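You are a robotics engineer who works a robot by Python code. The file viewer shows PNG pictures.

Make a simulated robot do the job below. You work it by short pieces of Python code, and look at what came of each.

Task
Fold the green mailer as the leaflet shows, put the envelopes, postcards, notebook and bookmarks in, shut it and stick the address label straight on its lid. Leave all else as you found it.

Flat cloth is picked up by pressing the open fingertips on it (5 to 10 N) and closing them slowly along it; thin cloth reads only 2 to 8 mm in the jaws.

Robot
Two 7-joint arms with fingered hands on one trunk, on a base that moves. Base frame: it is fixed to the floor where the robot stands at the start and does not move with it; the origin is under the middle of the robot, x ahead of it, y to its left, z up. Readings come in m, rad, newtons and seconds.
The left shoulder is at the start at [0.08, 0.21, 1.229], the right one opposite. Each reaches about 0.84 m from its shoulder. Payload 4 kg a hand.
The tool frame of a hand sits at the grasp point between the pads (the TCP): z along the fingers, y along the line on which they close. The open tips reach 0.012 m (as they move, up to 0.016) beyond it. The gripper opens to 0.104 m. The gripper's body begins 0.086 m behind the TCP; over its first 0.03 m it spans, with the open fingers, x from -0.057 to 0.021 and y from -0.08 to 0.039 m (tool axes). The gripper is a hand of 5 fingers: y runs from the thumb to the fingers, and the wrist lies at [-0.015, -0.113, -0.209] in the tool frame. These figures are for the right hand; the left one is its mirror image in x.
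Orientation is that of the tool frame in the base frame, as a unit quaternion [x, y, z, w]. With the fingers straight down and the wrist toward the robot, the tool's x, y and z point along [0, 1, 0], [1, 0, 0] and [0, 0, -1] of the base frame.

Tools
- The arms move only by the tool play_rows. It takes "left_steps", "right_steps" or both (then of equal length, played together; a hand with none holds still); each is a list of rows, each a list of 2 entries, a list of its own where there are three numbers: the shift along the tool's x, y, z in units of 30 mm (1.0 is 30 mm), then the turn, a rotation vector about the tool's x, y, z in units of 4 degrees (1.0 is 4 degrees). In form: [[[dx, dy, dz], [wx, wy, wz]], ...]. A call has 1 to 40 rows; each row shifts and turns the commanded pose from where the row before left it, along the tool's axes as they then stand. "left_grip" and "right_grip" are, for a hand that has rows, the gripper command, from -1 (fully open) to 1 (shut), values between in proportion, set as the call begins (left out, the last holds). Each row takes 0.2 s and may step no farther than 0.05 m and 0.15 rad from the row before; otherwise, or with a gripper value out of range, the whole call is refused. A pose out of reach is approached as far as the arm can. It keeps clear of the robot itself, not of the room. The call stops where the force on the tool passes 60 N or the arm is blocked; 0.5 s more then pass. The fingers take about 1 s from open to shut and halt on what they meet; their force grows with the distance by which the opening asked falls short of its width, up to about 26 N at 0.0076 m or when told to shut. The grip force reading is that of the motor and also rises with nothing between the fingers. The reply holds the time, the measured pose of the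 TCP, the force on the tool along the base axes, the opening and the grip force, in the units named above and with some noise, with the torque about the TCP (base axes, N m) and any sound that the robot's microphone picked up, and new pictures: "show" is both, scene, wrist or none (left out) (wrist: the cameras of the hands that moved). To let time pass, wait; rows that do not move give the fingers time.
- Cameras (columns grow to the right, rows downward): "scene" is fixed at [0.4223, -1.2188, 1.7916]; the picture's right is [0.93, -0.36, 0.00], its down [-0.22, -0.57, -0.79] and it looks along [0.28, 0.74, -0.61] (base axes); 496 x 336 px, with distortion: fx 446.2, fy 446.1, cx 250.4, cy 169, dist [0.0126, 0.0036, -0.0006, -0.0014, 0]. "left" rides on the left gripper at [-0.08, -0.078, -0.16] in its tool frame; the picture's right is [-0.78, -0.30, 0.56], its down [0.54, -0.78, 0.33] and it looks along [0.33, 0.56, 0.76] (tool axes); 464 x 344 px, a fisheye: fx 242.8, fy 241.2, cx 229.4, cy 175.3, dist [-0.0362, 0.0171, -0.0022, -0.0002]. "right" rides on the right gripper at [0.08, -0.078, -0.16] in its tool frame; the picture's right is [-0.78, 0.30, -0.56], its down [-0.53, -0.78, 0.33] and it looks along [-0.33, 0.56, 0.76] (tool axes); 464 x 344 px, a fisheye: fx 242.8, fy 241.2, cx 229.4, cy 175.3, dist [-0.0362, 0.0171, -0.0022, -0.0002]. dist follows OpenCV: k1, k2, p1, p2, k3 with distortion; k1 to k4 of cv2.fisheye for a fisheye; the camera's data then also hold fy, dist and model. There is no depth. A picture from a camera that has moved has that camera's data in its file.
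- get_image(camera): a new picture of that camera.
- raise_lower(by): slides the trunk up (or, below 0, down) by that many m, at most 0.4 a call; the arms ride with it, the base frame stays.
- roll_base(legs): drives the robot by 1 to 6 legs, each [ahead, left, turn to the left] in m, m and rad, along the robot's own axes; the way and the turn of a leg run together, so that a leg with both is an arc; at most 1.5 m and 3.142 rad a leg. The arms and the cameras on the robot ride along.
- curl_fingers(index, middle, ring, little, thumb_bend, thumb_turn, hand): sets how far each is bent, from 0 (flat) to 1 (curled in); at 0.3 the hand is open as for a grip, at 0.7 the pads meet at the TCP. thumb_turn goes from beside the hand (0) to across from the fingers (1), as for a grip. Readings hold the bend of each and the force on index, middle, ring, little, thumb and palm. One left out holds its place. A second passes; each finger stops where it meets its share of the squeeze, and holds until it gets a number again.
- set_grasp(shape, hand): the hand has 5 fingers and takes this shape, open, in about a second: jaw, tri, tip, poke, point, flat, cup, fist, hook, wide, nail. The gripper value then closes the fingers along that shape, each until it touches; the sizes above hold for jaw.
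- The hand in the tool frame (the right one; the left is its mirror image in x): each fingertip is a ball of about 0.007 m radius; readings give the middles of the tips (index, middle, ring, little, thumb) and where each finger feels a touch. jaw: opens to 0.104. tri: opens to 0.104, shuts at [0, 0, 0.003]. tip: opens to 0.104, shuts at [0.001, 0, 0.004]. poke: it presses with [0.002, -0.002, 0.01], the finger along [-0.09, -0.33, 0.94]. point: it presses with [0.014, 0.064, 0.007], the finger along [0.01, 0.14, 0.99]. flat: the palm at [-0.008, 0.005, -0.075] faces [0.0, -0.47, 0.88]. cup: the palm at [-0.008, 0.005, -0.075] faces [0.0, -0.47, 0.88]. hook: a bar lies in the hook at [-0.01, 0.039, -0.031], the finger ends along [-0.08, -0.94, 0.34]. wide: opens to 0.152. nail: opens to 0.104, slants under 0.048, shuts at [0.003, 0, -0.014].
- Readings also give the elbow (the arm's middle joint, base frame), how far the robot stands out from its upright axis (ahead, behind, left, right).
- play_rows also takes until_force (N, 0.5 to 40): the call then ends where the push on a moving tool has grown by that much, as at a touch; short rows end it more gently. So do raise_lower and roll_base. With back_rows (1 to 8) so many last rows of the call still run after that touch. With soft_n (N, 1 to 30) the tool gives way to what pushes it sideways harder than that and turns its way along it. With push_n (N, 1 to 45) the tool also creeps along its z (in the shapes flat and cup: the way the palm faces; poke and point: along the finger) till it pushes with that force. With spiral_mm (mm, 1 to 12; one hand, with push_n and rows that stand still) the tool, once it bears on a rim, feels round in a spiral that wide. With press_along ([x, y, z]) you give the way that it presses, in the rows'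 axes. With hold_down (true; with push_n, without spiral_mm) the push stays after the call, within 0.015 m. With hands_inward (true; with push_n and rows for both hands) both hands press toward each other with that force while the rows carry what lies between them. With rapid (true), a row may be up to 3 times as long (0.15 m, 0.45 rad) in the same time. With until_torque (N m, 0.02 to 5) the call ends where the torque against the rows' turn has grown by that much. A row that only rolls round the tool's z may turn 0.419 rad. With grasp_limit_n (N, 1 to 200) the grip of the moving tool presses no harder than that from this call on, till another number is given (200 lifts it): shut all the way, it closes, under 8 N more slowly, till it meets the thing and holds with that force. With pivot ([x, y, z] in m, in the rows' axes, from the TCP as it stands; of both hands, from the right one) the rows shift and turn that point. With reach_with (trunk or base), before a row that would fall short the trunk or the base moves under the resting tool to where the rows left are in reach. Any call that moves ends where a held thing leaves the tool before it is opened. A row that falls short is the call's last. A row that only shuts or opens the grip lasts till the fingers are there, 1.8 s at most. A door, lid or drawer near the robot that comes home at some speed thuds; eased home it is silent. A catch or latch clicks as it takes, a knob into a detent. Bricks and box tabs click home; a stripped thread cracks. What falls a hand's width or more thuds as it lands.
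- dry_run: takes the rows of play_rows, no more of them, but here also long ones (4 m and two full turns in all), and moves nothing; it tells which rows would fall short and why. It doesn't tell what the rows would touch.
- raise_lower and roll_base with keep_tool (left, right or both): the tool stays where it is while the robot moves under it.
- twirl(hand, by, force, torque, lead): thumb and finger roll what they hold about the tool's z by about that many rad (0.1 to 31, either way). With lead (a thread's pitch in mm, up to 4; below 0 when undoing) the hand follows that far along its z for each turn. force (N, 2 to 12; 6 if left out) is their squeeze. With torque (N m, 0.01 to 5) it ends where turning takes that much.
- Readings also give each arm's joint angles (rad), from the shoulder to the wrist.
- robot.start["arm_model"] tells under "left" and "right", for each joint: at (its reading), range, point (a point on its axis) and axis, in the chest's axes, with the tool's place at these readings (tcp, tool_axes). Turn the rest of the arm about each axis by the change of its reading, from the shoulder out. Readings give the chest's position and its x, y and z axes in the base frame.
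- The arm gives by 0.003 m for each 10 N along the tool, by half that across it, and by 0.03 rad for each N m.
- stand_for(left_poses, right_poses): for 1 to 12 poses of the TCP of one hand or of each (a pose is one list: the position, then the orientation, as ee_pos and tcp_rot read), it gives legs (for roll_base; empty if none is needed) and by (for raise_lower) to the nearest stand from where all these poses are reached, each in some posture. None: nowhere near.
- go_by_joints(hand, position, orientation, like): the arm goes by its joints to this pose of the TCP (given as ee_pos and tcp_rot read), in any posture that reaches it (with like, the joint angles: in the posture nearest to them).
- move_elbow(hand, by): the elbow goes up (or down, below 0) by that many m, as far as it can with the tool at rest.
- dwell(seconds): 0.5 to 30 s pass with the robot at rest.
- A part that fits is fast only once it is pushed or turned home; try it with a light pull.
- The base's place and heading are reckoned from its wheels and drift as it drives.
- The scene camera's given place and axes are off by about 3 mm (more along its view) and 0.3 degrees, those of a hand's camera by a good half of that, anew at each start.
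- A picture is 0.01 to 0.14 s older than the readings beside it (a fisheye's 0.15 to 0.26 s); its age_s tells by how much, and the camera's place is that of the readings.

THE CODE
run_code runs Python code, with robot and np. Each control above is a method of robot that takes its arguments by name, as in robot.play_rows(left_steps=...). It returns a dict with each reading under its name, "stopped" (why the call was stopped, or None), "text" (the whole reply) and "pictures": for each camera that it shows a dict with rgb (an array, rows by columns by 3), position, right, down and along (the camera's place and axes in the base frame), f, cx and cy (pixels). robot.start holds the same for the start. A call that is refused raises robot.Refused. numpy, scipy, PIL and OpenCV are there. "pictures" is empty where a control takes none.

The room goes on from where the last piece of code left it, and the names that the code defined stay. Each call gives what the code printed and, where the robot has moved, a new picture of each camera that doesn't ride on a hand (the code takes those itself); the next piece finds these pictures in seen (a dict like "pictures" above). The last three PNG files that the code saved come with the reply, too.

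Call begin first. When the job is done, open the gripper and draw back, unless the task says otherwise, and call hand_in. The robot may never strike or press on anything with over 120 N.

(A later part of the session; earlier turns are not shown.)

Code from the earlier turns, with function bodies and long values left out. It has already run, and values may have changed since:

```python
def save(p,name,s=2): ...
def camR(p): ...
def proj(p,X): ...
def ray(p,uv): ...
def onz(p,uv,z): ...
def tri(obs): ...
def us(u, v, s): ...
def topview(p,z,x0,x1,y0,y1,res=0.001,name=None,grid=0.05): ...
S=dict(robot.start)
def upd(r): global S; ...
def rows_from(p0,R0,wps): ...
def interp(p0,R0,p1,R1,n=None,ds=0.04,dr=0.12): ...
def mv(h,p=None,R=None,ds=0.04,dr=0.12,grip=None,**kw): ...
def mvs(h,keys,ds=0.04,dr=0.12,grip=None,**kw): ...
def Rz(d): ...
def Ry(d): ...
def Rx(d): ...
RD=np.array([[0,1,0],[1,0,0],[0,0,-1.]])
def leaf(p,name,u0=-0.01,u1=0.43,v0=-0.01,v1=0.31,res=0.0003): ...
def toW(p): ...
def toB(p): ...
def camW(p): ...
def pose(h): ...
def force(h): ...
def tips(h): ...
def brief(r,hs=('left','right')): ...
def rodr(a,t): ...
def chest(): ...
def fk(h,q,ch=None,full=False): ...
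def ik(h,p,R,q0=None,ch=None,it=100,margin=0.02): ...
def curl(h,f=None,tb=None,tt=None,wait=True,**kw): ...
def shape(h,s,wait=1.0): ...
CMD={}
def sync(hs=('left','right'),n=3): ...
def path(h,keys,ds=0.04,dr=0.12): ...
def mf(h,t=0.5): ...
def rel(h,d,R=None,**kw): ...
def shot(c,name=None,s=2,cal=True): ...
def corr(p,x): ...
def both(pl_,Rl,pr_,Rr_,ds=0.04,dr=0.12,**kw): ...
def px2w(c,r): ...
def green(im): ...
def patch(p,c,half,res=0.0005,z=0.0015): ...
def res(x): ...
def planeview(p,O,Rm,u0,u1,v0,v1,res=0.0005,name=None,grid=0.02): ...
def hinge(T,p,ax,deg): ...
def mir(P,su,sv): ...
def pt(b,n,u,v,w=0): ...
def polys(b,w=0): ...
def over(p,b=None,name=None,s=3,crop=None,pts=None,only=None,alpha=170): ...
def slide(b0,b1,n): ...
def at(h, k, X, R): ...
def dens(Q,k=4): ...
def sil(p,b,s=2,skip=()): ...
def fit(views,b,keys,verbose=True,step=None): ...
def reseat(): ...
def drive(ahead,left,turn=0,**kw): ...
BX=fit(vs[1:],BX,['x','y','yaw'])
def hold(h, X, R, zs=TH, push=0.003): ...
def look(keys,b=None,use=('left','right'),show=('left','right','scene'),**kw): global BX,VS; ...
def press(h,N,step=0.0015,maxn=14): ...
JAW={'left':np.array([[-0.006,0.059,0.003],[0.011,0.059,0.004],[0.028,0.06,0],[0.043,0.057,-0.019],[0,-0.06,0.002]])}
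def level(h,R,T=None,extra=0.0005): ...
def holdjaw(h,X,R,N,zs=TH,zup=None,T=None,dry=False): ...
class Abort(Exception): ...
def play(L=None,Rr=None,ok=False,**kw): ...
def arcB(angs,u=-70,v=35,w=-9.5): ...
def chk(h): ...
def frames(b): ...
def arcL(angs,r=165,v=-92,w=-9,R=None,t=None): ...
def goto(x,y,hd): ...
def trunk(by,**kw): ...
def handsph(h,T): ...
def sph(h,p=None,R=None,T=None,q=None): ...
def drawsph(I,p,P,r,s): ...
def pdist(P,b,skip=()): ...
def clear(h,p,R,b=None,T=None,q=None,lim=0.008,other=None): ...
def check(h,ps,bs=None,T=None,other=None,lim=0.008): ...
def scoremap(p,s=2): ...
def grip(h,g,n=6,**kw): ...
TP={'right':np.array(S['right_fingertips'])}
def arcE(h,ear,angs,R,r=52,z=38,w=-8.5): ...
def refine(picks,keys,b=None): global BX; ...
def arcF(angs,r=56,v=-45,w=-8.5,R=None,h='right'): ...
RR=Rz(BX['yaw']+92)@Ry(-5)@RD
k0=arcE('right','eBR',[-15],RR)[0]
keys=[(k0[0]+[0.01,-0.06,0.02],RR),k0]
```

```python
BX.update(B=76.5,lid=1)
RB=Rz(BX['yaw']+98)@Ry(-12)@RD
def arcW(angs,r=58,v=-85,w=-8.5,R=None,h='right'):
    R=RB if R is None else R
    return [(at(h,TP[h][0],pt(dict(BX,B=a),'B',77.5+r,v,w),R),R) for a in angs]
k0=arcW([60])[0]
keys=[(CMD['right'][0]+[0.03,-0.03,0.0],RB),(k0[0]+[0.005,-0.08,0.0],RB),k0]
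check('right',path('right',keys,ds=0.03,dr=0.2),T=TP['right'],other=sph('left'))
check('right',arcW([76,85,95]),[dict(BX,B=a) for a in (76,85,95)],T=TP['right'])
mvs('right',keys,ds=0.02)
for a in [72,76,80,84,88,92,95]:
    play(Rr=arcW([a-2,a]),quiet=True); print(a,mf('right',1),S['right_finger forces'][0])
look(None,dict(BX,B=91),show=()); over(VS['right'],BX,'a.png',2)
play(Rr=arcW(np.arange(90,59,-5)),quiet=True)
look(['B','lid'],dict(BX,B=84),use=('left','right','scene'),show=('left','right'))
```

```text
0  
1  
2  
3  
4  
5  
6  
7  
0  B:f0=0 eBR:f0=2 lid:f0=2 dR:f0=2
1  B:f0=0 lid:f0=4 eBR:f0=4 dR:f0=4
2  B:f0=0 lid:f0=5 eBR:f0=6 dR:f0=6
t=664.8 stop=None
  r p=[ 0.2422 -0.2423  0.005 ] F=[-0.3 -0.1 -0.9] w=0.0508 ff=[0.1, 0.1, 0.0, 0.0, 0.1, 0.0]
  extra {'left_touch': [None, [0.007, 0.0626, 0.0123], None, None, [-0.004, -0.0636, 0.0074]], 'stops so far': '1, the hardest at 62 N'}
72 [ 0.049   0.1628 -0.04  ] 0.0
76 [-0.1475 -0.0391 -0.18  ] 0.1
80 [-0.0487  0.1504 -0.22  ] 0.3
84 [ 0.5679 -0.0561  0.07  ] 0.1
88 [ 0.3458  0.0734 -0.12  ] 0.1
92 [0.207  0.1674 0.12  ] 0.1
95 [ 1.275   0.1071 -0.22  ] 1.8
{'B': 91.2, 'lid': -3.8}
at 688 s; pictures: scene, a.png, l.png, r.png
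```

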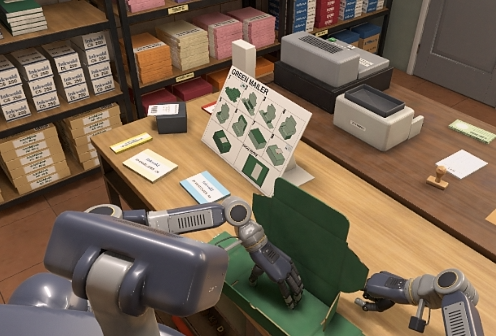

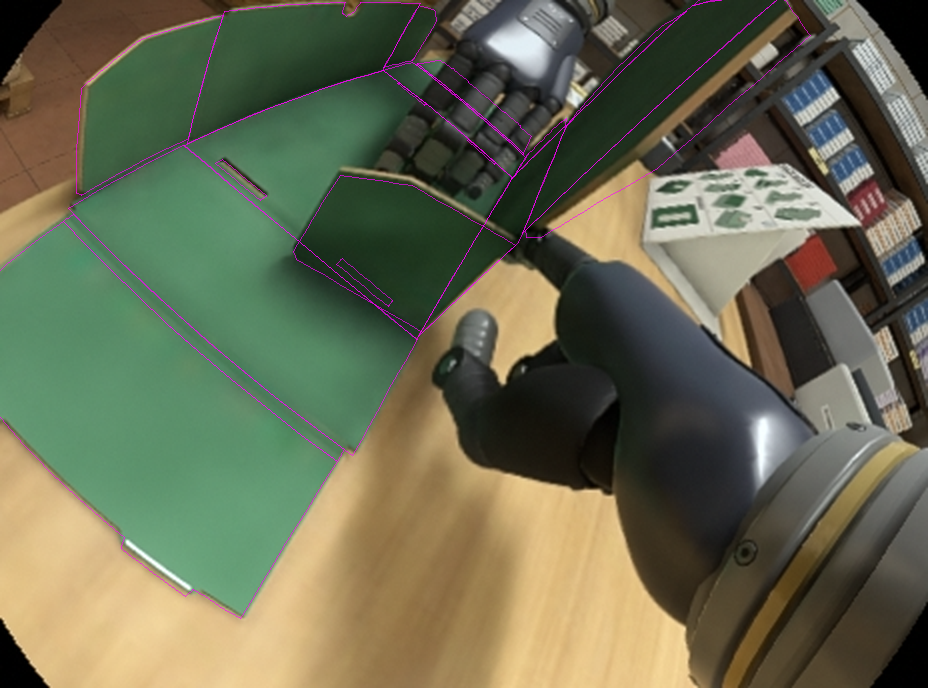

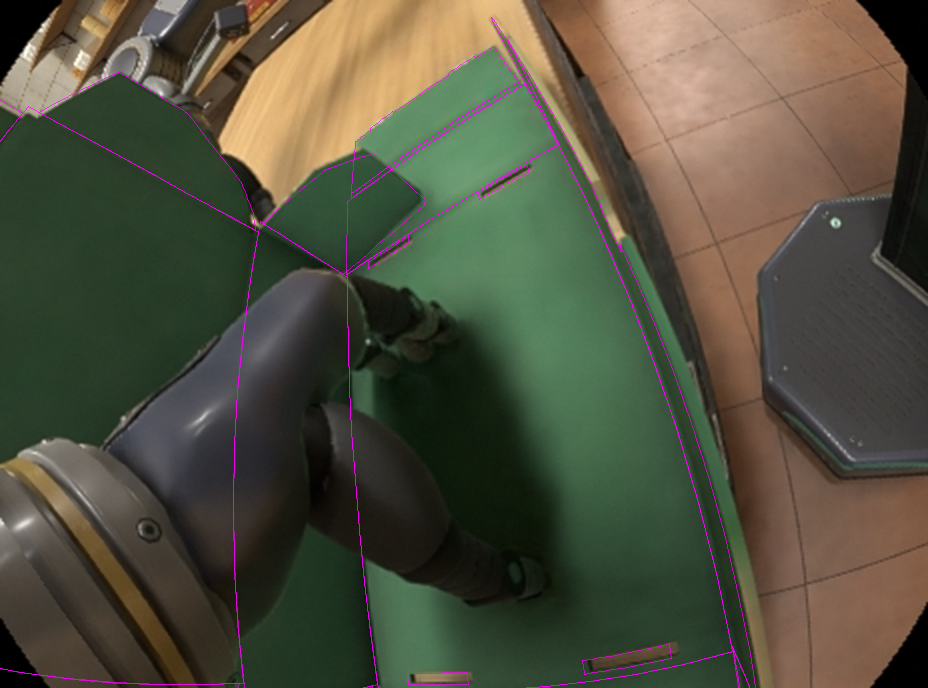

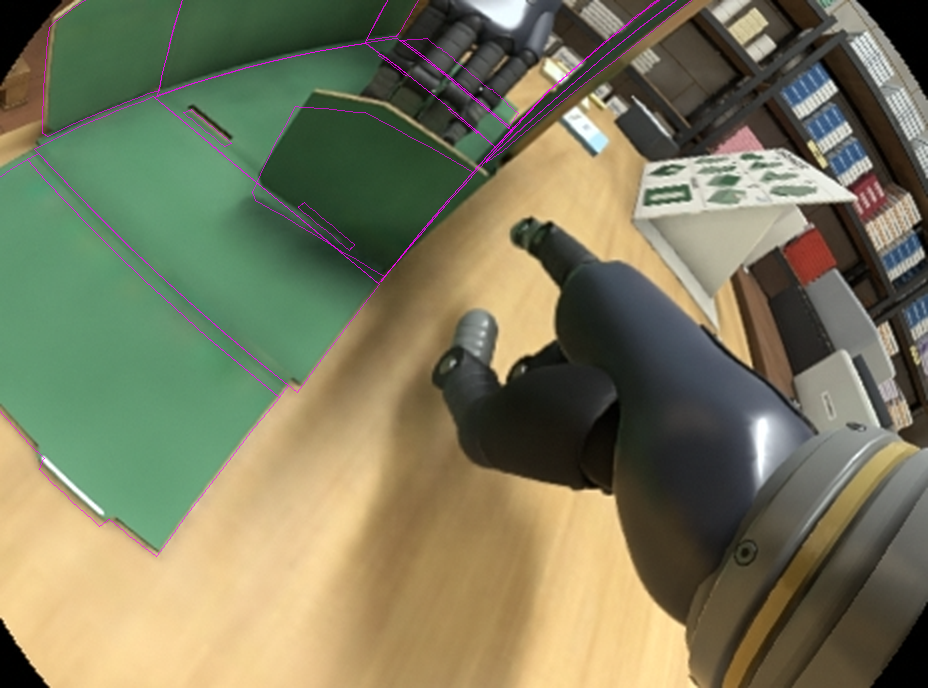

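```python
BX.update(B=87.5,lid=0)
def arcE2(h,ear,a0,a1,r0,r1,R,z=32,step=5):
    n=int(np.ceil(abs(a1-a0)/step)); return [arcE(h,ear,[a],R,r=r,z=z)[0] for a,r in zip(np.linspace(a0,a1,n+1),np.linspace(r0,r1,n+1))]
k0=arcE('right','eBR',[55],RR,r=42,z=32)[0]
keys=[(CMD['right'][0]+[0.0,-0.085,0.0],RR),(k0[0]+[0,-0.02,0],RR),k0]
check('right',path('right',keys,ds=0.03,dr=0.2),T=TP['right'],other=sph('left'))
mvs('right',keys,ds=0.02,quiet=True)
play(Rr=arcE2('right','eBR',55,118,42,60,RR)); print(mf('right'))
look(None,dict(BX,eBR=118),show=()); over(VS['left'],BX,'a.png',2)
play(Rr=arcE2('right','eBR',118,60,60,60,RR,step=8),quiet=True)
look(None,dict(BX,eBR=90),show=('left','right'))
```

```text
0  
1  
2  
3  
4  
5  
6  
t=697.7 stop=None
  r p=[ 0.1451 -0.2744  0.0034] F=[-0.3 -1.4 -1.1] w=0.0546 ff=[0.7, 0.0, 0.0, 0.1, 0.0, 0.0]
  extra {'left_touch': [None, [0.0082, 0.062, 0.0107], None, None, [-0.0045, -0.0646, 0.0081]], 'right_touch': [[0.0049, 0.1074, -0.0289], None, None, None, None], 'stops so far': '1, the hardest at 62 N'}
[-0.3947 -0.1318 -0.14  ]
at 705 s; pictures: scene, a.png, l.png, r.png
```

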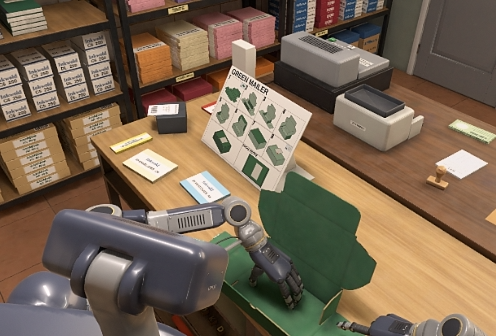

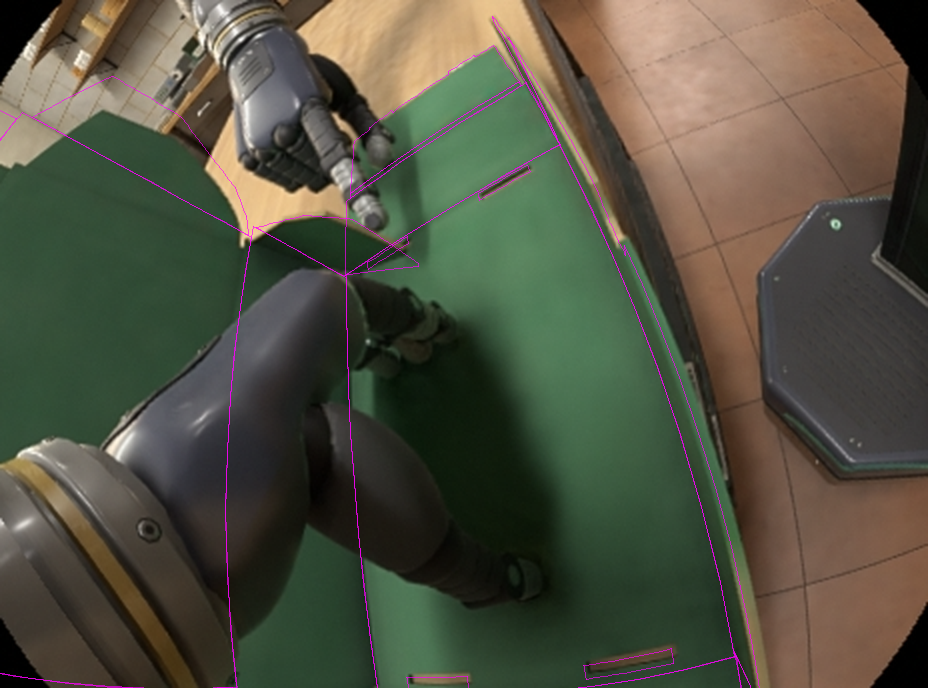

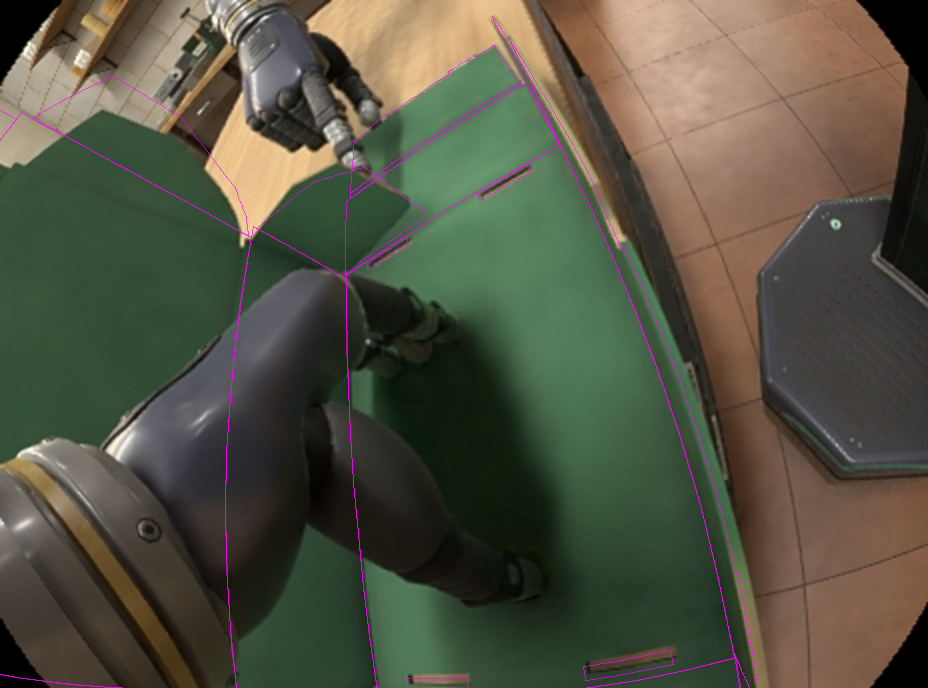

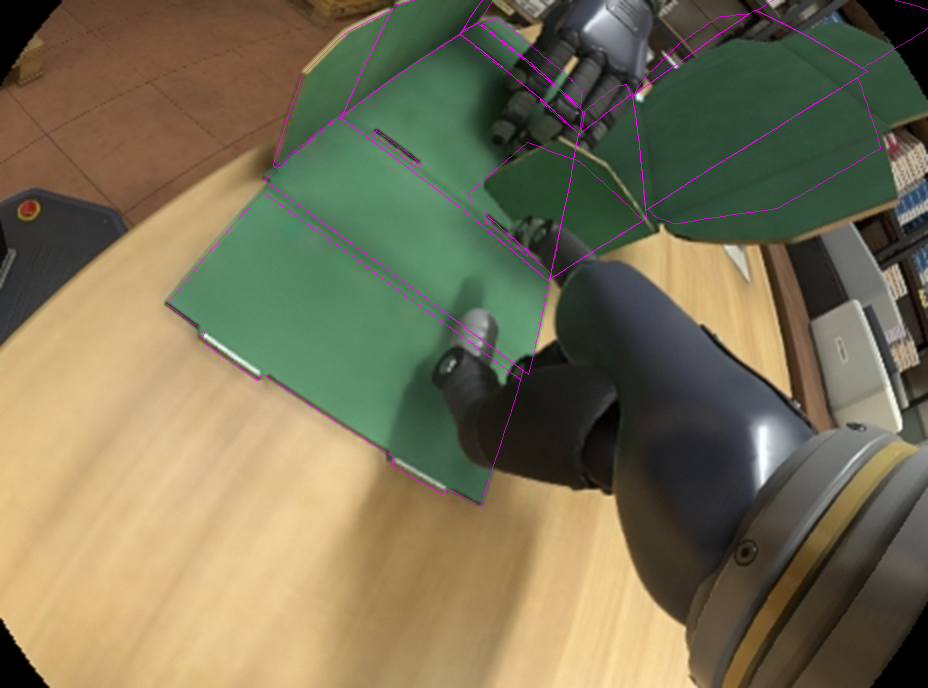

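```python
refine([('right',(561,139),('eBR',131,-192)),('right',(485,184),('eBR',84,-192)),('right',(610,168),('eBR',144,-167)),('right',(660,230),('lid',152,-111)),('left',(411,204),('eBR',84,-192))],['B','eBR'])
k0=arcW([60])[0]
keys=[(CMD['right'][0]+[0.03,-0.03,0.0],RB),(k0[0]+[0.005,-0.08,0.0],RB),k0]
mvs('right',keys,ds=0.02,quiet=True)
play(Rr=arcW(np.arange(64,97,4))); print(mf('right'))
play(Rr=arcW(np.arange(90,59,-5)),quiet=True)
rel('right',[0.0,-0.12,0.03],quiet=True)
look(None,dict(BX,B=88),show=('left','right'))
```

```text
{'B': 77.2382, 'eBR': 91.4783} [-0.8  1.6  1.2 -1.2 -1.4  1.3  0.2 -2.  -2.4  0.6]
t=712.7 stop=None
  r p=[ 0.2087 -0.2488  0.0171] F=[ 2.5  0.3 -0.8] w=0.0512 ff=[1.8, 0.0, 0.0, 0.0, 0.0, 0.0]
  extra {'left_touch': [None, [0.0078, 0.0622, 0.0108], None, None, [-0.0038, -0.0639, 0.009]], 'right_touch': [[0.0171, 0.0975, -0.0233], None, None, None, None], 'stops so far': '1, the hardest at 62 N'}
[ 2.0519  0.2597 -0.85  ]
at 719 s; pictures: scene, l.png, r.png
```

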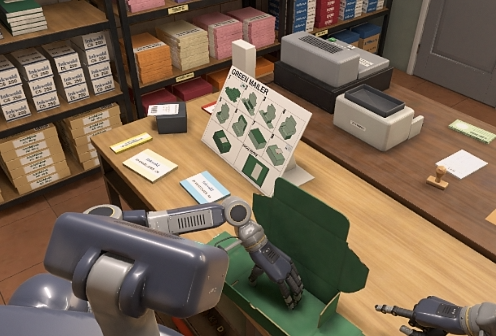

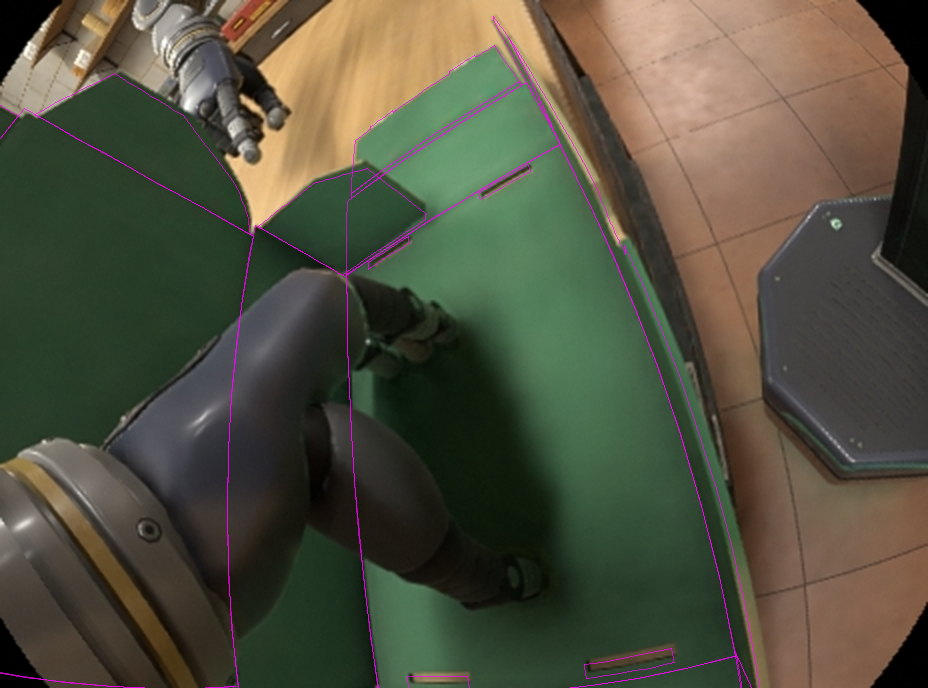

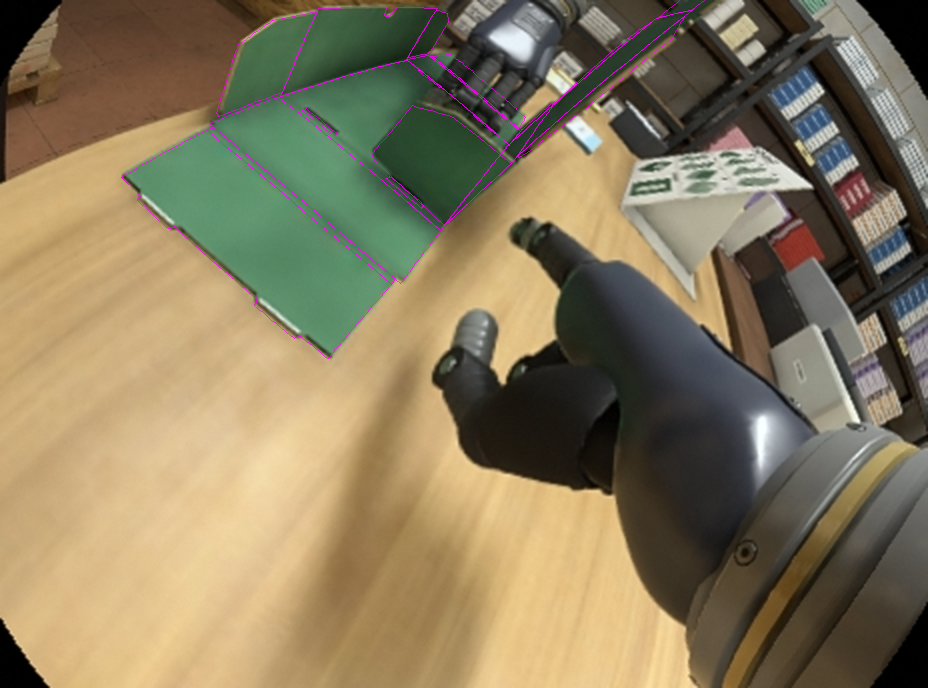

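```python
BX.update(B=87,eBR=90)
rel('left',[0,0,0.02],ds=0.004,quiet=True); rel('left',[-0.01,0,0.10],quiet=True); chk('left')
rel('left',[-0.09,0.06,0.02],quiet=True)
mv('right',[0.16,-0.40,0.12],Rz(75)@Ry(-5)@RD,quiet=True)
trunk(0.09)
cp,cR=chest()
for h in ('left','right'): print(cR.T@(pose(h)[0]-cp), toW(S[h+'_elbow']))
r=upd(robot.roll_base(legs=[[-0.09,0.0,0.0]])); 
goto(-0.42,-0.10,4)
look(['x','y','yaw'],use=('left','right'))
```

```text
resync left [0.0004 0.0018 0.0021]
t=730.7 stop=None
  l p=[-0.0176 -0.003   0.2341] F=[0.5 0.5 0.9] w=0.1003 ff=[0.1, 0.0, 0.0, 0.0, 0.0, 0.1]
  r p=[ 0.162  -0.4029  0.2088] F=[ 0.   0.  -0.7] w=0.0514 ff=[0.0, 0.1, 0.1, 0.0, 0.1, 0.0]
  extra {'stops so far': '1, the hardest at 62 N'}
[-0.3417 -0.2771  0.3686]
[ 0.4173  0.0787 -0.1337] [-0.3037  0.239   0.3713]
[ 0.3767 -0.3578 -0.1588] [-0.1048 -0.7097  0.3998]
t=737.0 stop=None
  l p=[-0.0085 -0.0027  0.2345] F=[ 0.2 -0.1  0.3] w=0.1003 ff=[0.0, 0.0, 0.0, 0.0, 0.0, 0.1]
  r p=[-0.0218 -0.4393  0.2085] F=[-0.5  0.4  0.2] w=0.0514 ff=[0.1, 0.0, 0.0, 0.0, 0.0, 0.0]
  extra {'stops so far': '1, the hardest at 62 N'}
[-0.419  -0.1069  0.3683] 3.535129354645386
{'x': 0.0883, 'y': -0.0961, 'yaw': 5.7}
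at 739 s; pictures: scene, l.png, r.png, s.png
```

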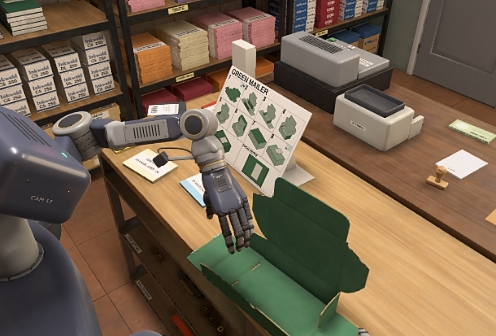

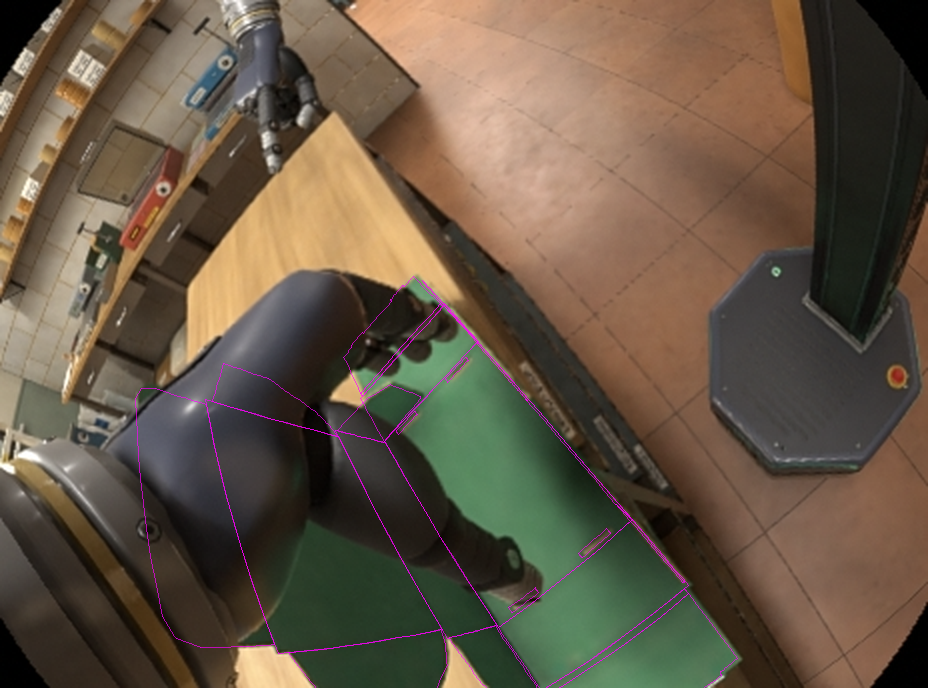

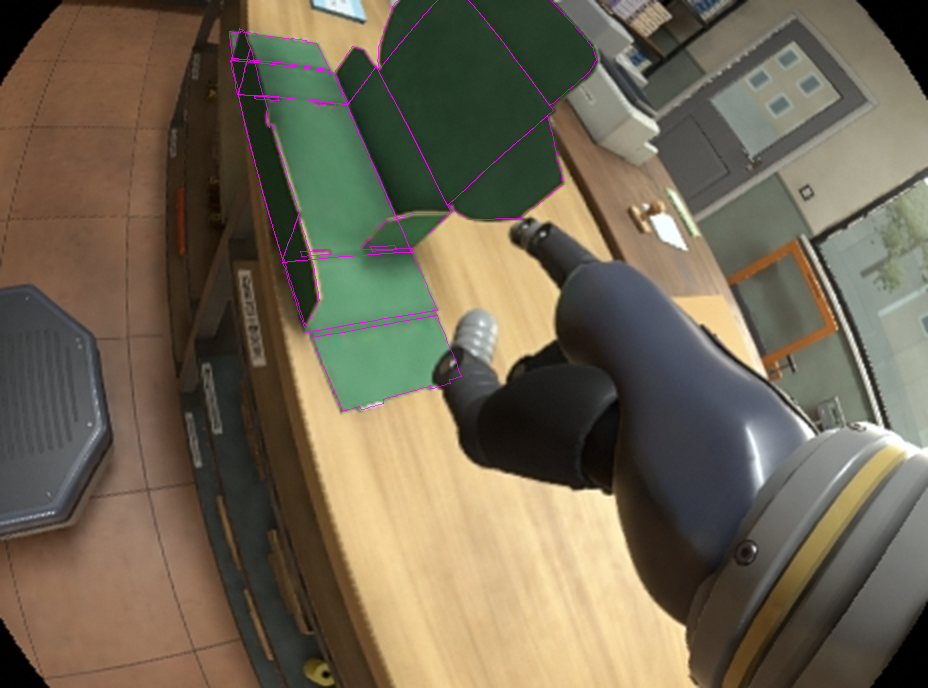

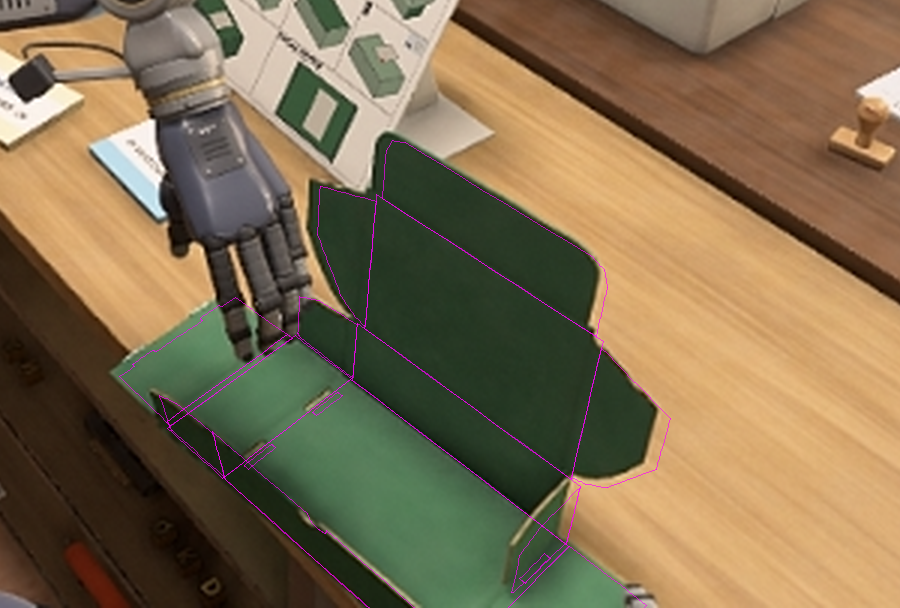

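```python
SCT=[np.eye(3),np.zeros(3)]
_shot=shot
def shot(c,name=None,s=2,cal=True):
    p=_shot(c,name,s,cal)
    if c=='scene':
        p['position']=SCT[0]@p['position']+SCT[1]
        for k in ('right','down','along'): p[k]=SCT[0]@p[k]
    return p
def rereg():
    b=fit([VS['scene']],BX,['x','y','yaw'])
    Rm=Rz(BX['yaw']-b['yaw']); t=np.array([BX['x'],BX['y'],0])-Rm@np.array([b['x'],b['y'],0])
    SCT[0],SCT[1]=Rm@SCT[0],Rm@SCT[1]+t
rereg()
RL=level('left',Rz(BX['yaw']-80)@RD); XL=pt(BX,'base',2,25)
print(clear('left',np.r_[XL[:2],0.02],RL,dict(BX,F=120,eFR=118),T=JAW['left']))
mv('left',np.r_[XL[0]-0.02,XL[1],0.2],RL,quiet=True)
holdjaw('left',XL,RL,16,zup=0.13)
RF=Rz(BX['yaw']+55)@Ry(-10)@RD
k0=arcF([65])[0]
keys=[(k0[0]+[0,-0.15,0.12],RF),(k0[0]+[-0.01,-0.05,0.0],RF),k0]
check('right',path('right',keys,ds=0.08,dr=0.4),T=TP['right'],other=sph('left'))
check('right',arcF([80,100,120]),[dict(BX,F=a) for a in (80,100,120)],T=TP['right'],other=sph('left'))
mvs('right',keys+arcF([90,120]),dry=True)
look(['x','y','yaw'],use=('left','right'),show=('left','right'))
```

```text
{'x': 0.0881, 'y': -0.084, 'yaw': 5.8}
base:th=6 base:f1=8
press left [ 0.0887 -0.0702  0.0107] [-2.7599  2.8357 16.23  ] [0.1, 10.4, 0.0, 0.0, 5.9, 0.0]
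0  
1  
2  
3  
4  
0  F:f0=0 eFR:f3=2
1  F:f0=0 eFR:f3=7
2  F:f0=0 eFR:f3=7
every row is in reach
right fingertips at the last pose, as now bent (base frame): [[0.7, -0.688, 0.917], [0.699, -0.797, 0.931], [0.711, -0.804, 0.936], [0.724, -0.807, 0.94], [0.681, -0.75, 0.908]]
{'x': 0.0862, 'y': -0.0941, 'yaw': 5.7}
at 747 s; pictures: scene, l.png, r.png
```

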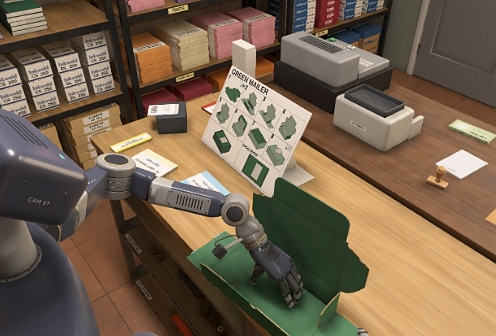

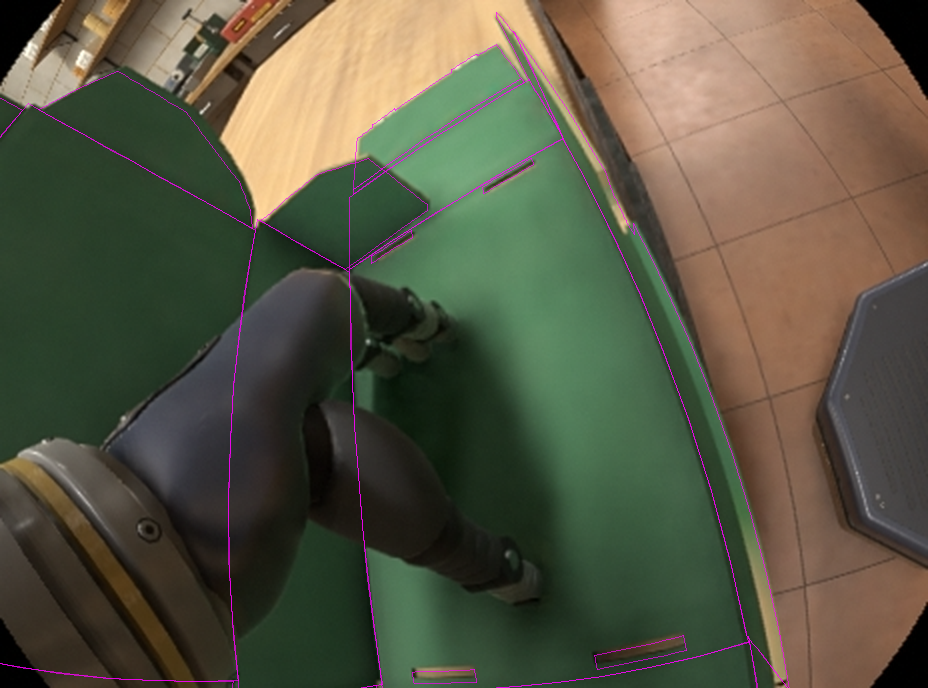

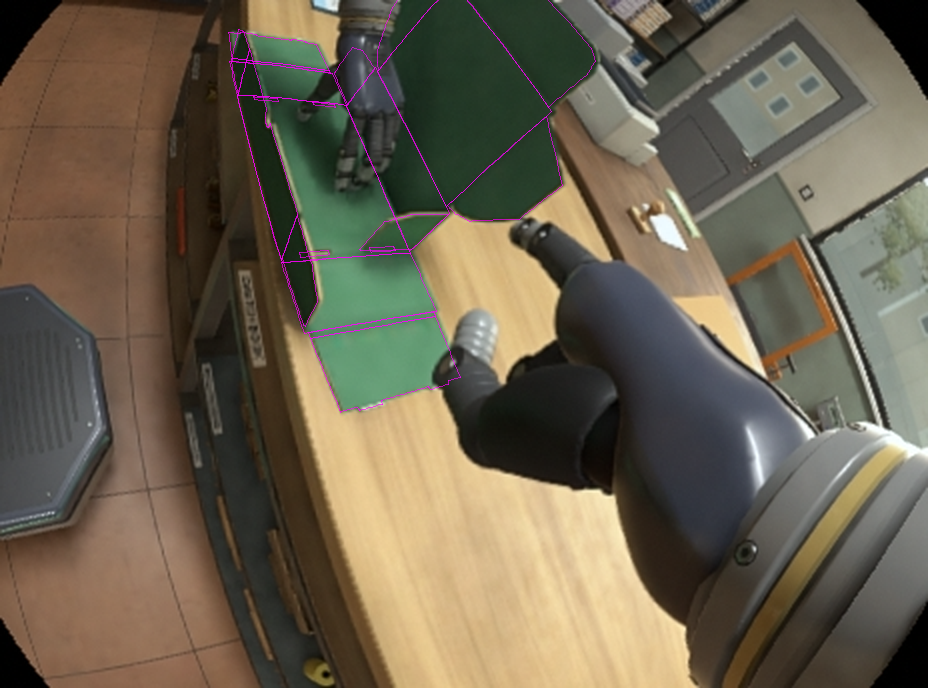

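```python
RF=Rz(BX['yaw']+48)@Ry(-10)@RD
k0=arcF([65])[0]
keys=[(k0[0]+[0,-0.15,0.12],RF),(k0[0]+[-0.01,-0.05,0.0],RF),k0]
mvs('right',keys,ds=0.03,quiet=True); chk('right')
play(Rr=arcF(np.arange(70,121,5).tolist()+[122])); print(mf('right'))
look(None,dict(BX,F=120),show=()); over(VS['left'],BX,'a.png',2)
play(Rr=arcF(np.arange(115,69,-5)),quiet=True)
look(None,dict(BX,F=92),show=('left','right'))
```

```text
resync right [-0.0022  0.0031  0.0029]
t=756.3 stop=None
  r p=[-0.0076 -0.2243  0.0112] F=[-2.   0.2  2.3] w=0.0536 ff=[3.0, 0.1, 0.1, 0.0, 0.0, 0.0]
  extra {'left_touch': [None, [0.0092, 0.0615, 0.011], None, None, [-0.0014, -0.064, 0.0067]], 'right_touch': [[0.006, 0.1061, -0.0272], None, None, None, None], 'stops so far': '1, the hardest at 62 N'}
[-1.8178 -0.9045  1.49  ]
at 764 s; pictures: scene, a.png, l.png, r.png
```

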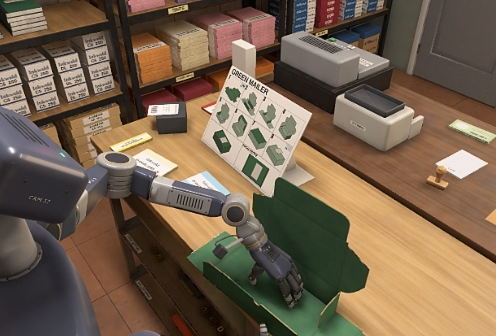

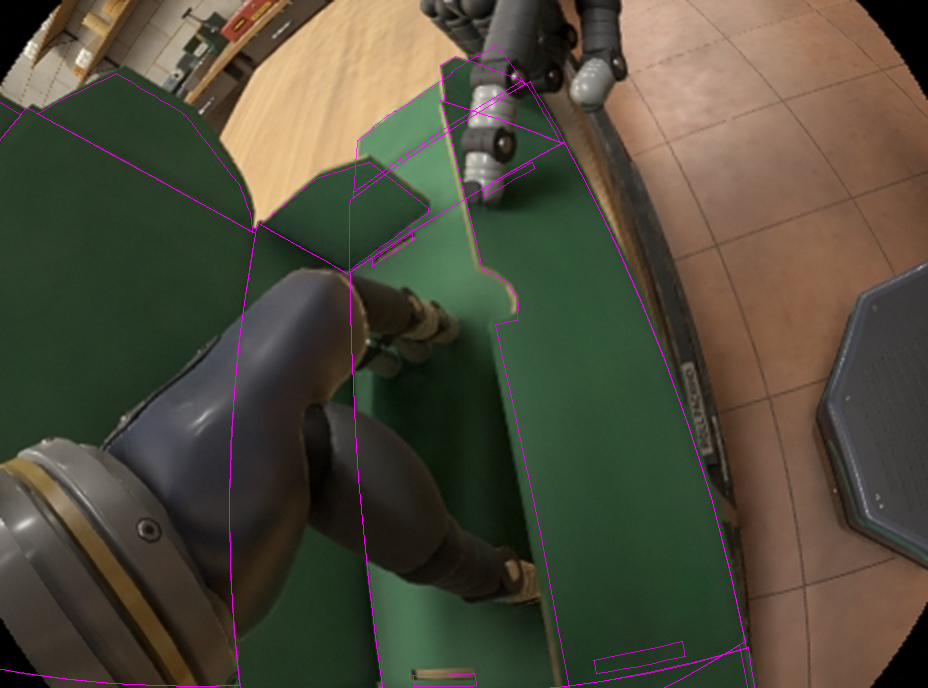

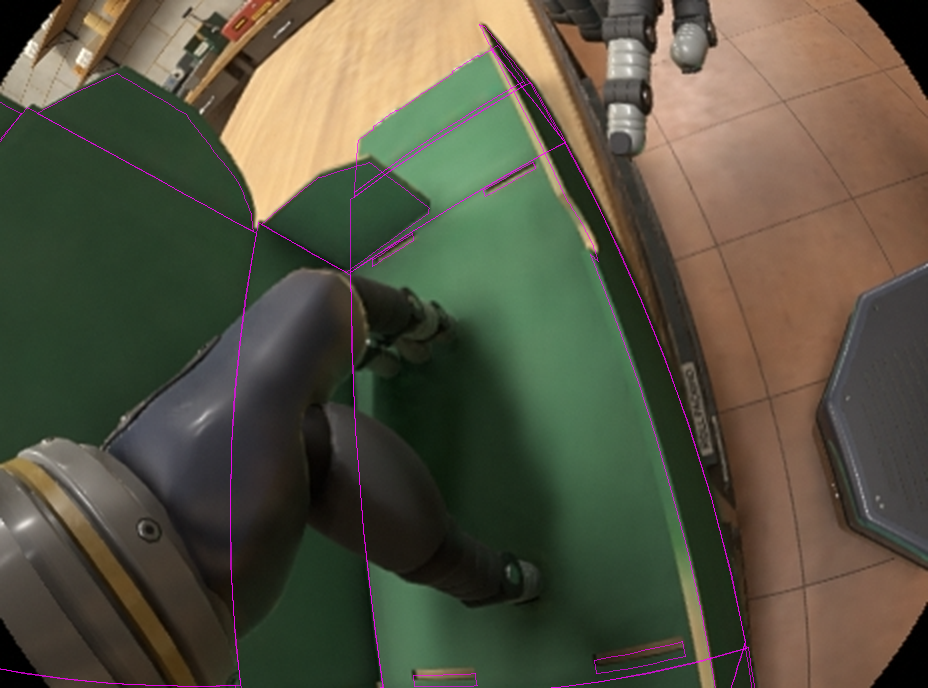

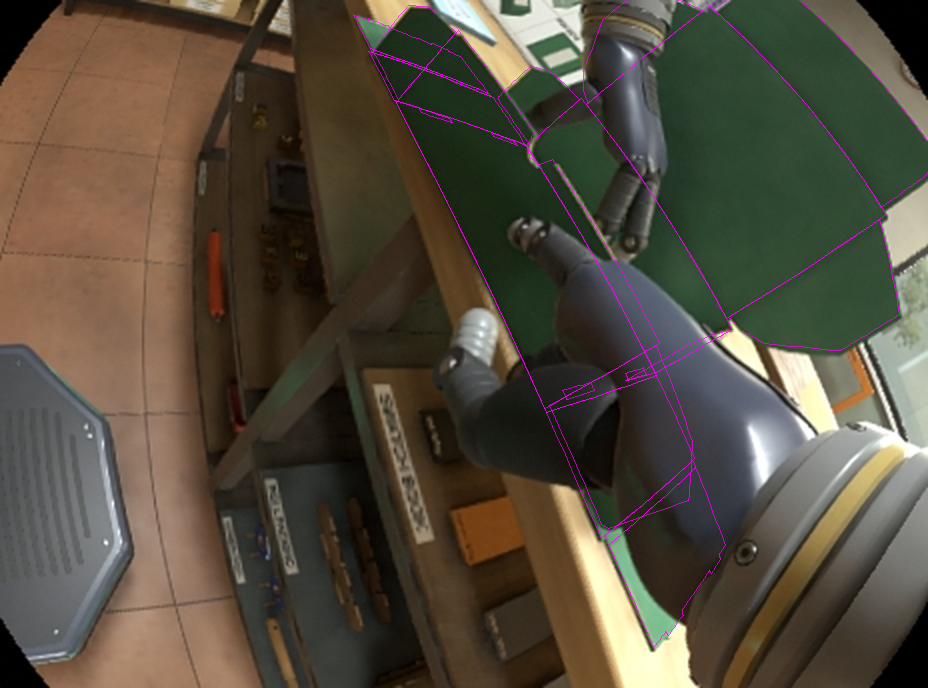

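```python
BX['F']=90.5
RE=Rz(BX['yaw']+68)@Ry(-5)@RD
k0=arcE('right','eFR',[-18],RE,r=48,z=34)[0]
keys=[(CMD['right'][0]+[-0.015,-0.06,0.0],RF),(k0[0]+[-0.01,0.0,0.0],RE),k0]
check('right',path('right',keys,ds=0.03,dr=0.2),T=TP['right'],other=sph('left'))
mvs('right',keys+arcE('right','eFR',[30,60,90,118],RE),dry=True)
mvs('right',keys,ds=0.02,quiet=True); chk('right')
play(Rr=arcE2('right','eFR',-15,70,48,48,RE,z=34)+arcE2('right','eFR',74,116,49,58,RE,z=34)); print(mf('right'))
look(None,dict(BX,eFR=116),show=()); over(VS['left'],BX,'a.png',2)
play(Rr=arcE2('right','eFR',116,60,58,58,RE,step=8),quiet=True)
rel('right',[0,-0.04,0.03],quiet=True)
look(None,dict(BX,eFR=90),show=('left','right'))
```

```text
0  
1  
2  
3  
4  
5  
6  
every row is in reach
right fingertips at the last pose, as now bent (base frame): [[0.75, -0.731, 0.898], [0.773, -0.837, 0.921], [0.787, -0.84, 0.927], [0.8, -0.84, 0.931], [0.745, -0.798, 0.895]]
resync right [ 0.002  -0.0011 -0.0024]
t=778.4 stop=None
  r p=[ 0.0586 -0.2909  0.0011] F=[0.6 0.2 1.1] w=0.0527 ff=[0.5, 0.1, 0.1, 0.0, 0.1, 0.0]
  extra {'left_touch': [None, [0.0092, 0.0623, 0.0107], None, None, [-0.0046, -0.064, 0.0079]], 'right_touch': [[0.0122, 0.1061, -0.0251], None, None, None, None], 'stops so far': '1, the hardest at 62 N'}
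[ 0.6999 -0.3464 -0.34  ]
at 787 s; pictures: scene, a.png, l.png, r.png
```

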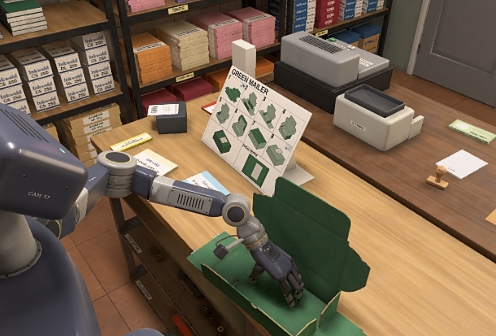

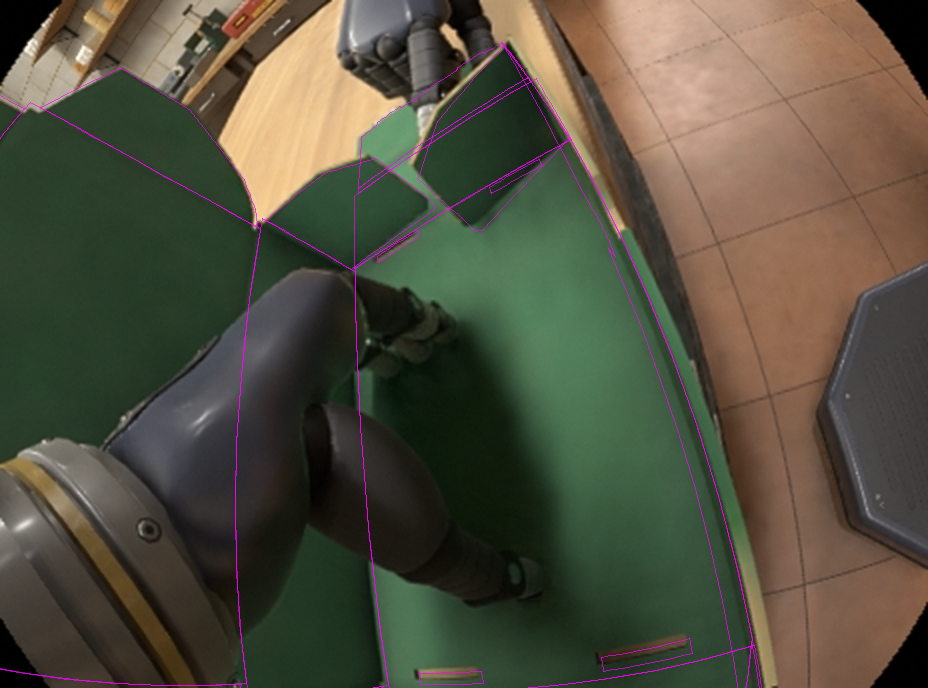

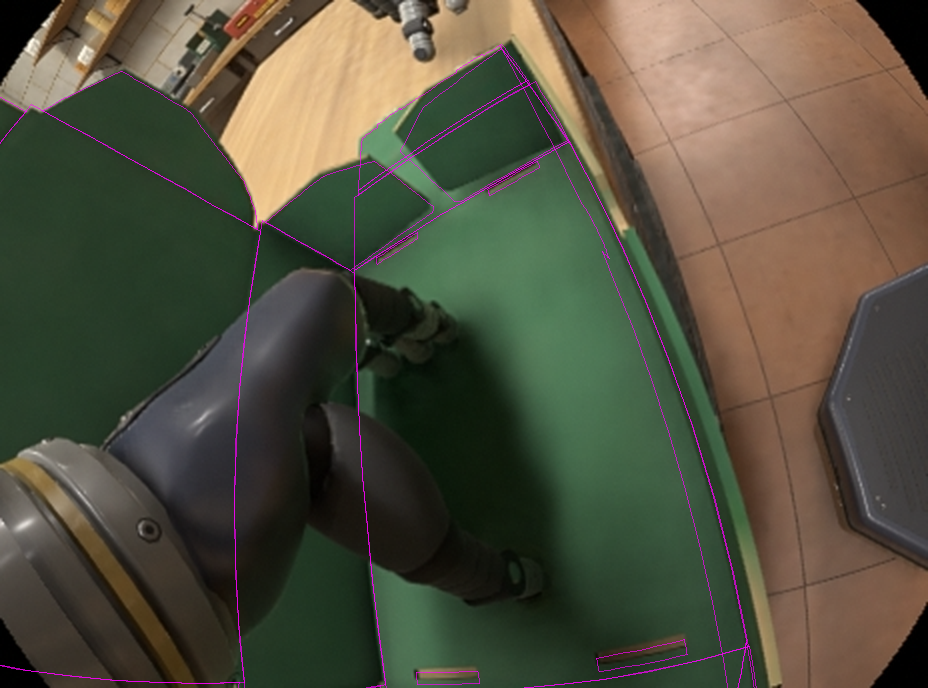

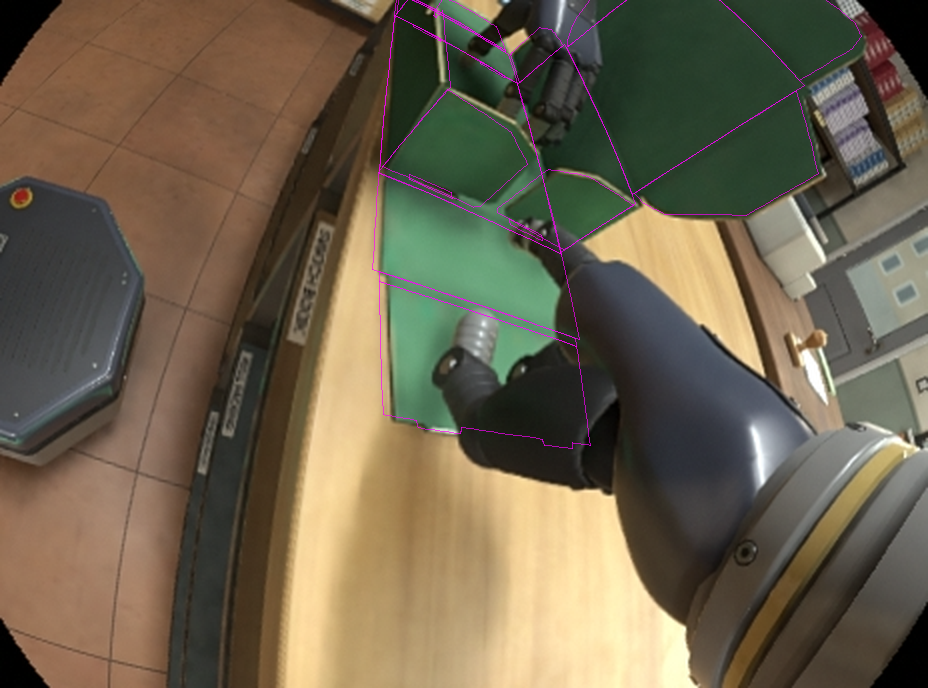

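```python
refine([('left',(396,130),('eFR',-131,-192)),('left',(444,190),('eFR',-84,-192)),('left',(511,37),('F',-150,-120)),('right',(445,88),('F',-150,-120)),('right',(538,156),('eFR',-131,-192)),('right',(488,206),('eFR',-84,-192)),('right',(391,419),('iR',-71,-272)),('right',(433,187),('base',-41,-116.2,1.3)),
 ('left',(641,651),('base',-41,116.2,1.3)),('left',(446,674),('base',41,116.2,1.3)),('left',(512,175),('base',-41,-116.2,1.3)),('left',(395,244),('base',41,-116.2,1.3)),('left',(369,155),('eBR',131,-192)),('left',(428,204),('eBR',84,-192)),('right',(556,170),('eBR',131,-192)),('right',(637,205),('eBR',148,-120))],['x','y','yaw','F','eFR','B','eBR'])
```

```text
{'x': 0.087, 'y': -0.096, 'yaw': 6.1545, 'F': 84.3893, 'eFR': 87.6548, 'B': 85.6334, 'eBR': 88.9211} [ 0.6  1.4  0.3 -0.8 -0.7  0.1 -2.4 -1.5 -3.   1.5  0.4 -0.3 -0.9  1.   0.2  1.3  0.  -0.2  0.4  0.3 -0.9  1.2 -0.3  2.  -0.5  1.9  0.2 -0.4 -0.7  1.7 -0.2
  1.7]
at 787 s; pictures: none, as the robot has not moved
```

```python
def release(h,up=0.11):
    try: rel(h,[0,0,0.02],ds=0.004,quiet=True)
    except Abort as e:
        if 'held thing' not in str(e): raise
    rel(h,[0,0,up-0.02],quiet=True); chk(h)
def pointing(h):
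    shape(h,'point',2); curl(h,[0.0,None,None,None]); print(S[h+'_bend'])
release('left',0.12)
mv('left',np.r_[pt(BX,'base',-10,240)[:2],0.13],Rz(BX['yaw']-80)@Ry(-5)@RD,quiet=True)
rel('right',[0,0,0.10],quiet=True)
shape('right','jaw',0); pointing('left')
RH=level('right',Rz(BX['yaw']+80)@RD); XH=pt(BX,'base',-3,-15)
print(clear('right',np.r_[XH[:2],0.02],RH,dict(BX,eFL=118,eBL=118),T=JAW['right']),'|',clear('right',np.r_[XH[:2],0.12],RH,T=JAW['right']))
holdjaw('right',XH,RH,16,zup=0.13)
RE=Rz(BX['yaw']-92)@Ry(-5)@RD
k0=arcE('left','eBL',[-18],RE,r=48,z=34)[0]
keys=[(k0[0]+[0,0.06,0.1],RE),(k0[0]+[0.0,0.06,0.0],RE),k0]
check('left',path('left',keys,ds=0.05,dr=0.2),T=TP['left'],other=sph('right'))
angs=[0,40,80,118]; check('left',arcE('left','eBL',angs,RE),[dict(BX,eBL=a) for a in angs],T=TP['left'],other=sph('right'))
mvs('left',keys+arcE('left','eBL',[30,60,90,118],RE),dry=True)
look(['x','y','yaw'],use=('left','right'),show=('left','right'))
```

```text
[0.0, 1.0, 1.0, 1.0, 0.99, 0.87]
base:th=6 base:f1=8 | 
press right [ 0.0866 -0.1111  0.0127] [-0.8712 -2.7559 16.03  ] [0.0, 10.7, 0.1, 0.0, 5.0, 0.1]
0  
1  
2  
3  
4 ik 0.007 
5 ik 0.016 
6 ik 0.007 
7  
0  eBL:f0=0
1  eBL:f0=0
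2  eBL:f0=0
3  eBL:f0=0
left hand would fall short: row 6, 7 (row 6: joint 4 at its end (1 is at the shoulder); short by 0.034 m and 0.0 rad; another posture of the arm reaches the last pose; with reach_with the robot looks for a place from which the rows are in reach)
left fingertips at the last pose, as now bent (base frame): [[0.724, -0.522, 0.906], [0.707, -0.414, 0.928], [0.72, -0.405, 0.933], [0.731, -0.401, 0.937], [0.695, -0.462, 0.901]]
{'x': 0.0889, 'y': -0.0964, 'yaw': 6.8}
at 817 s; pictures: scene, l.png, r.png
```

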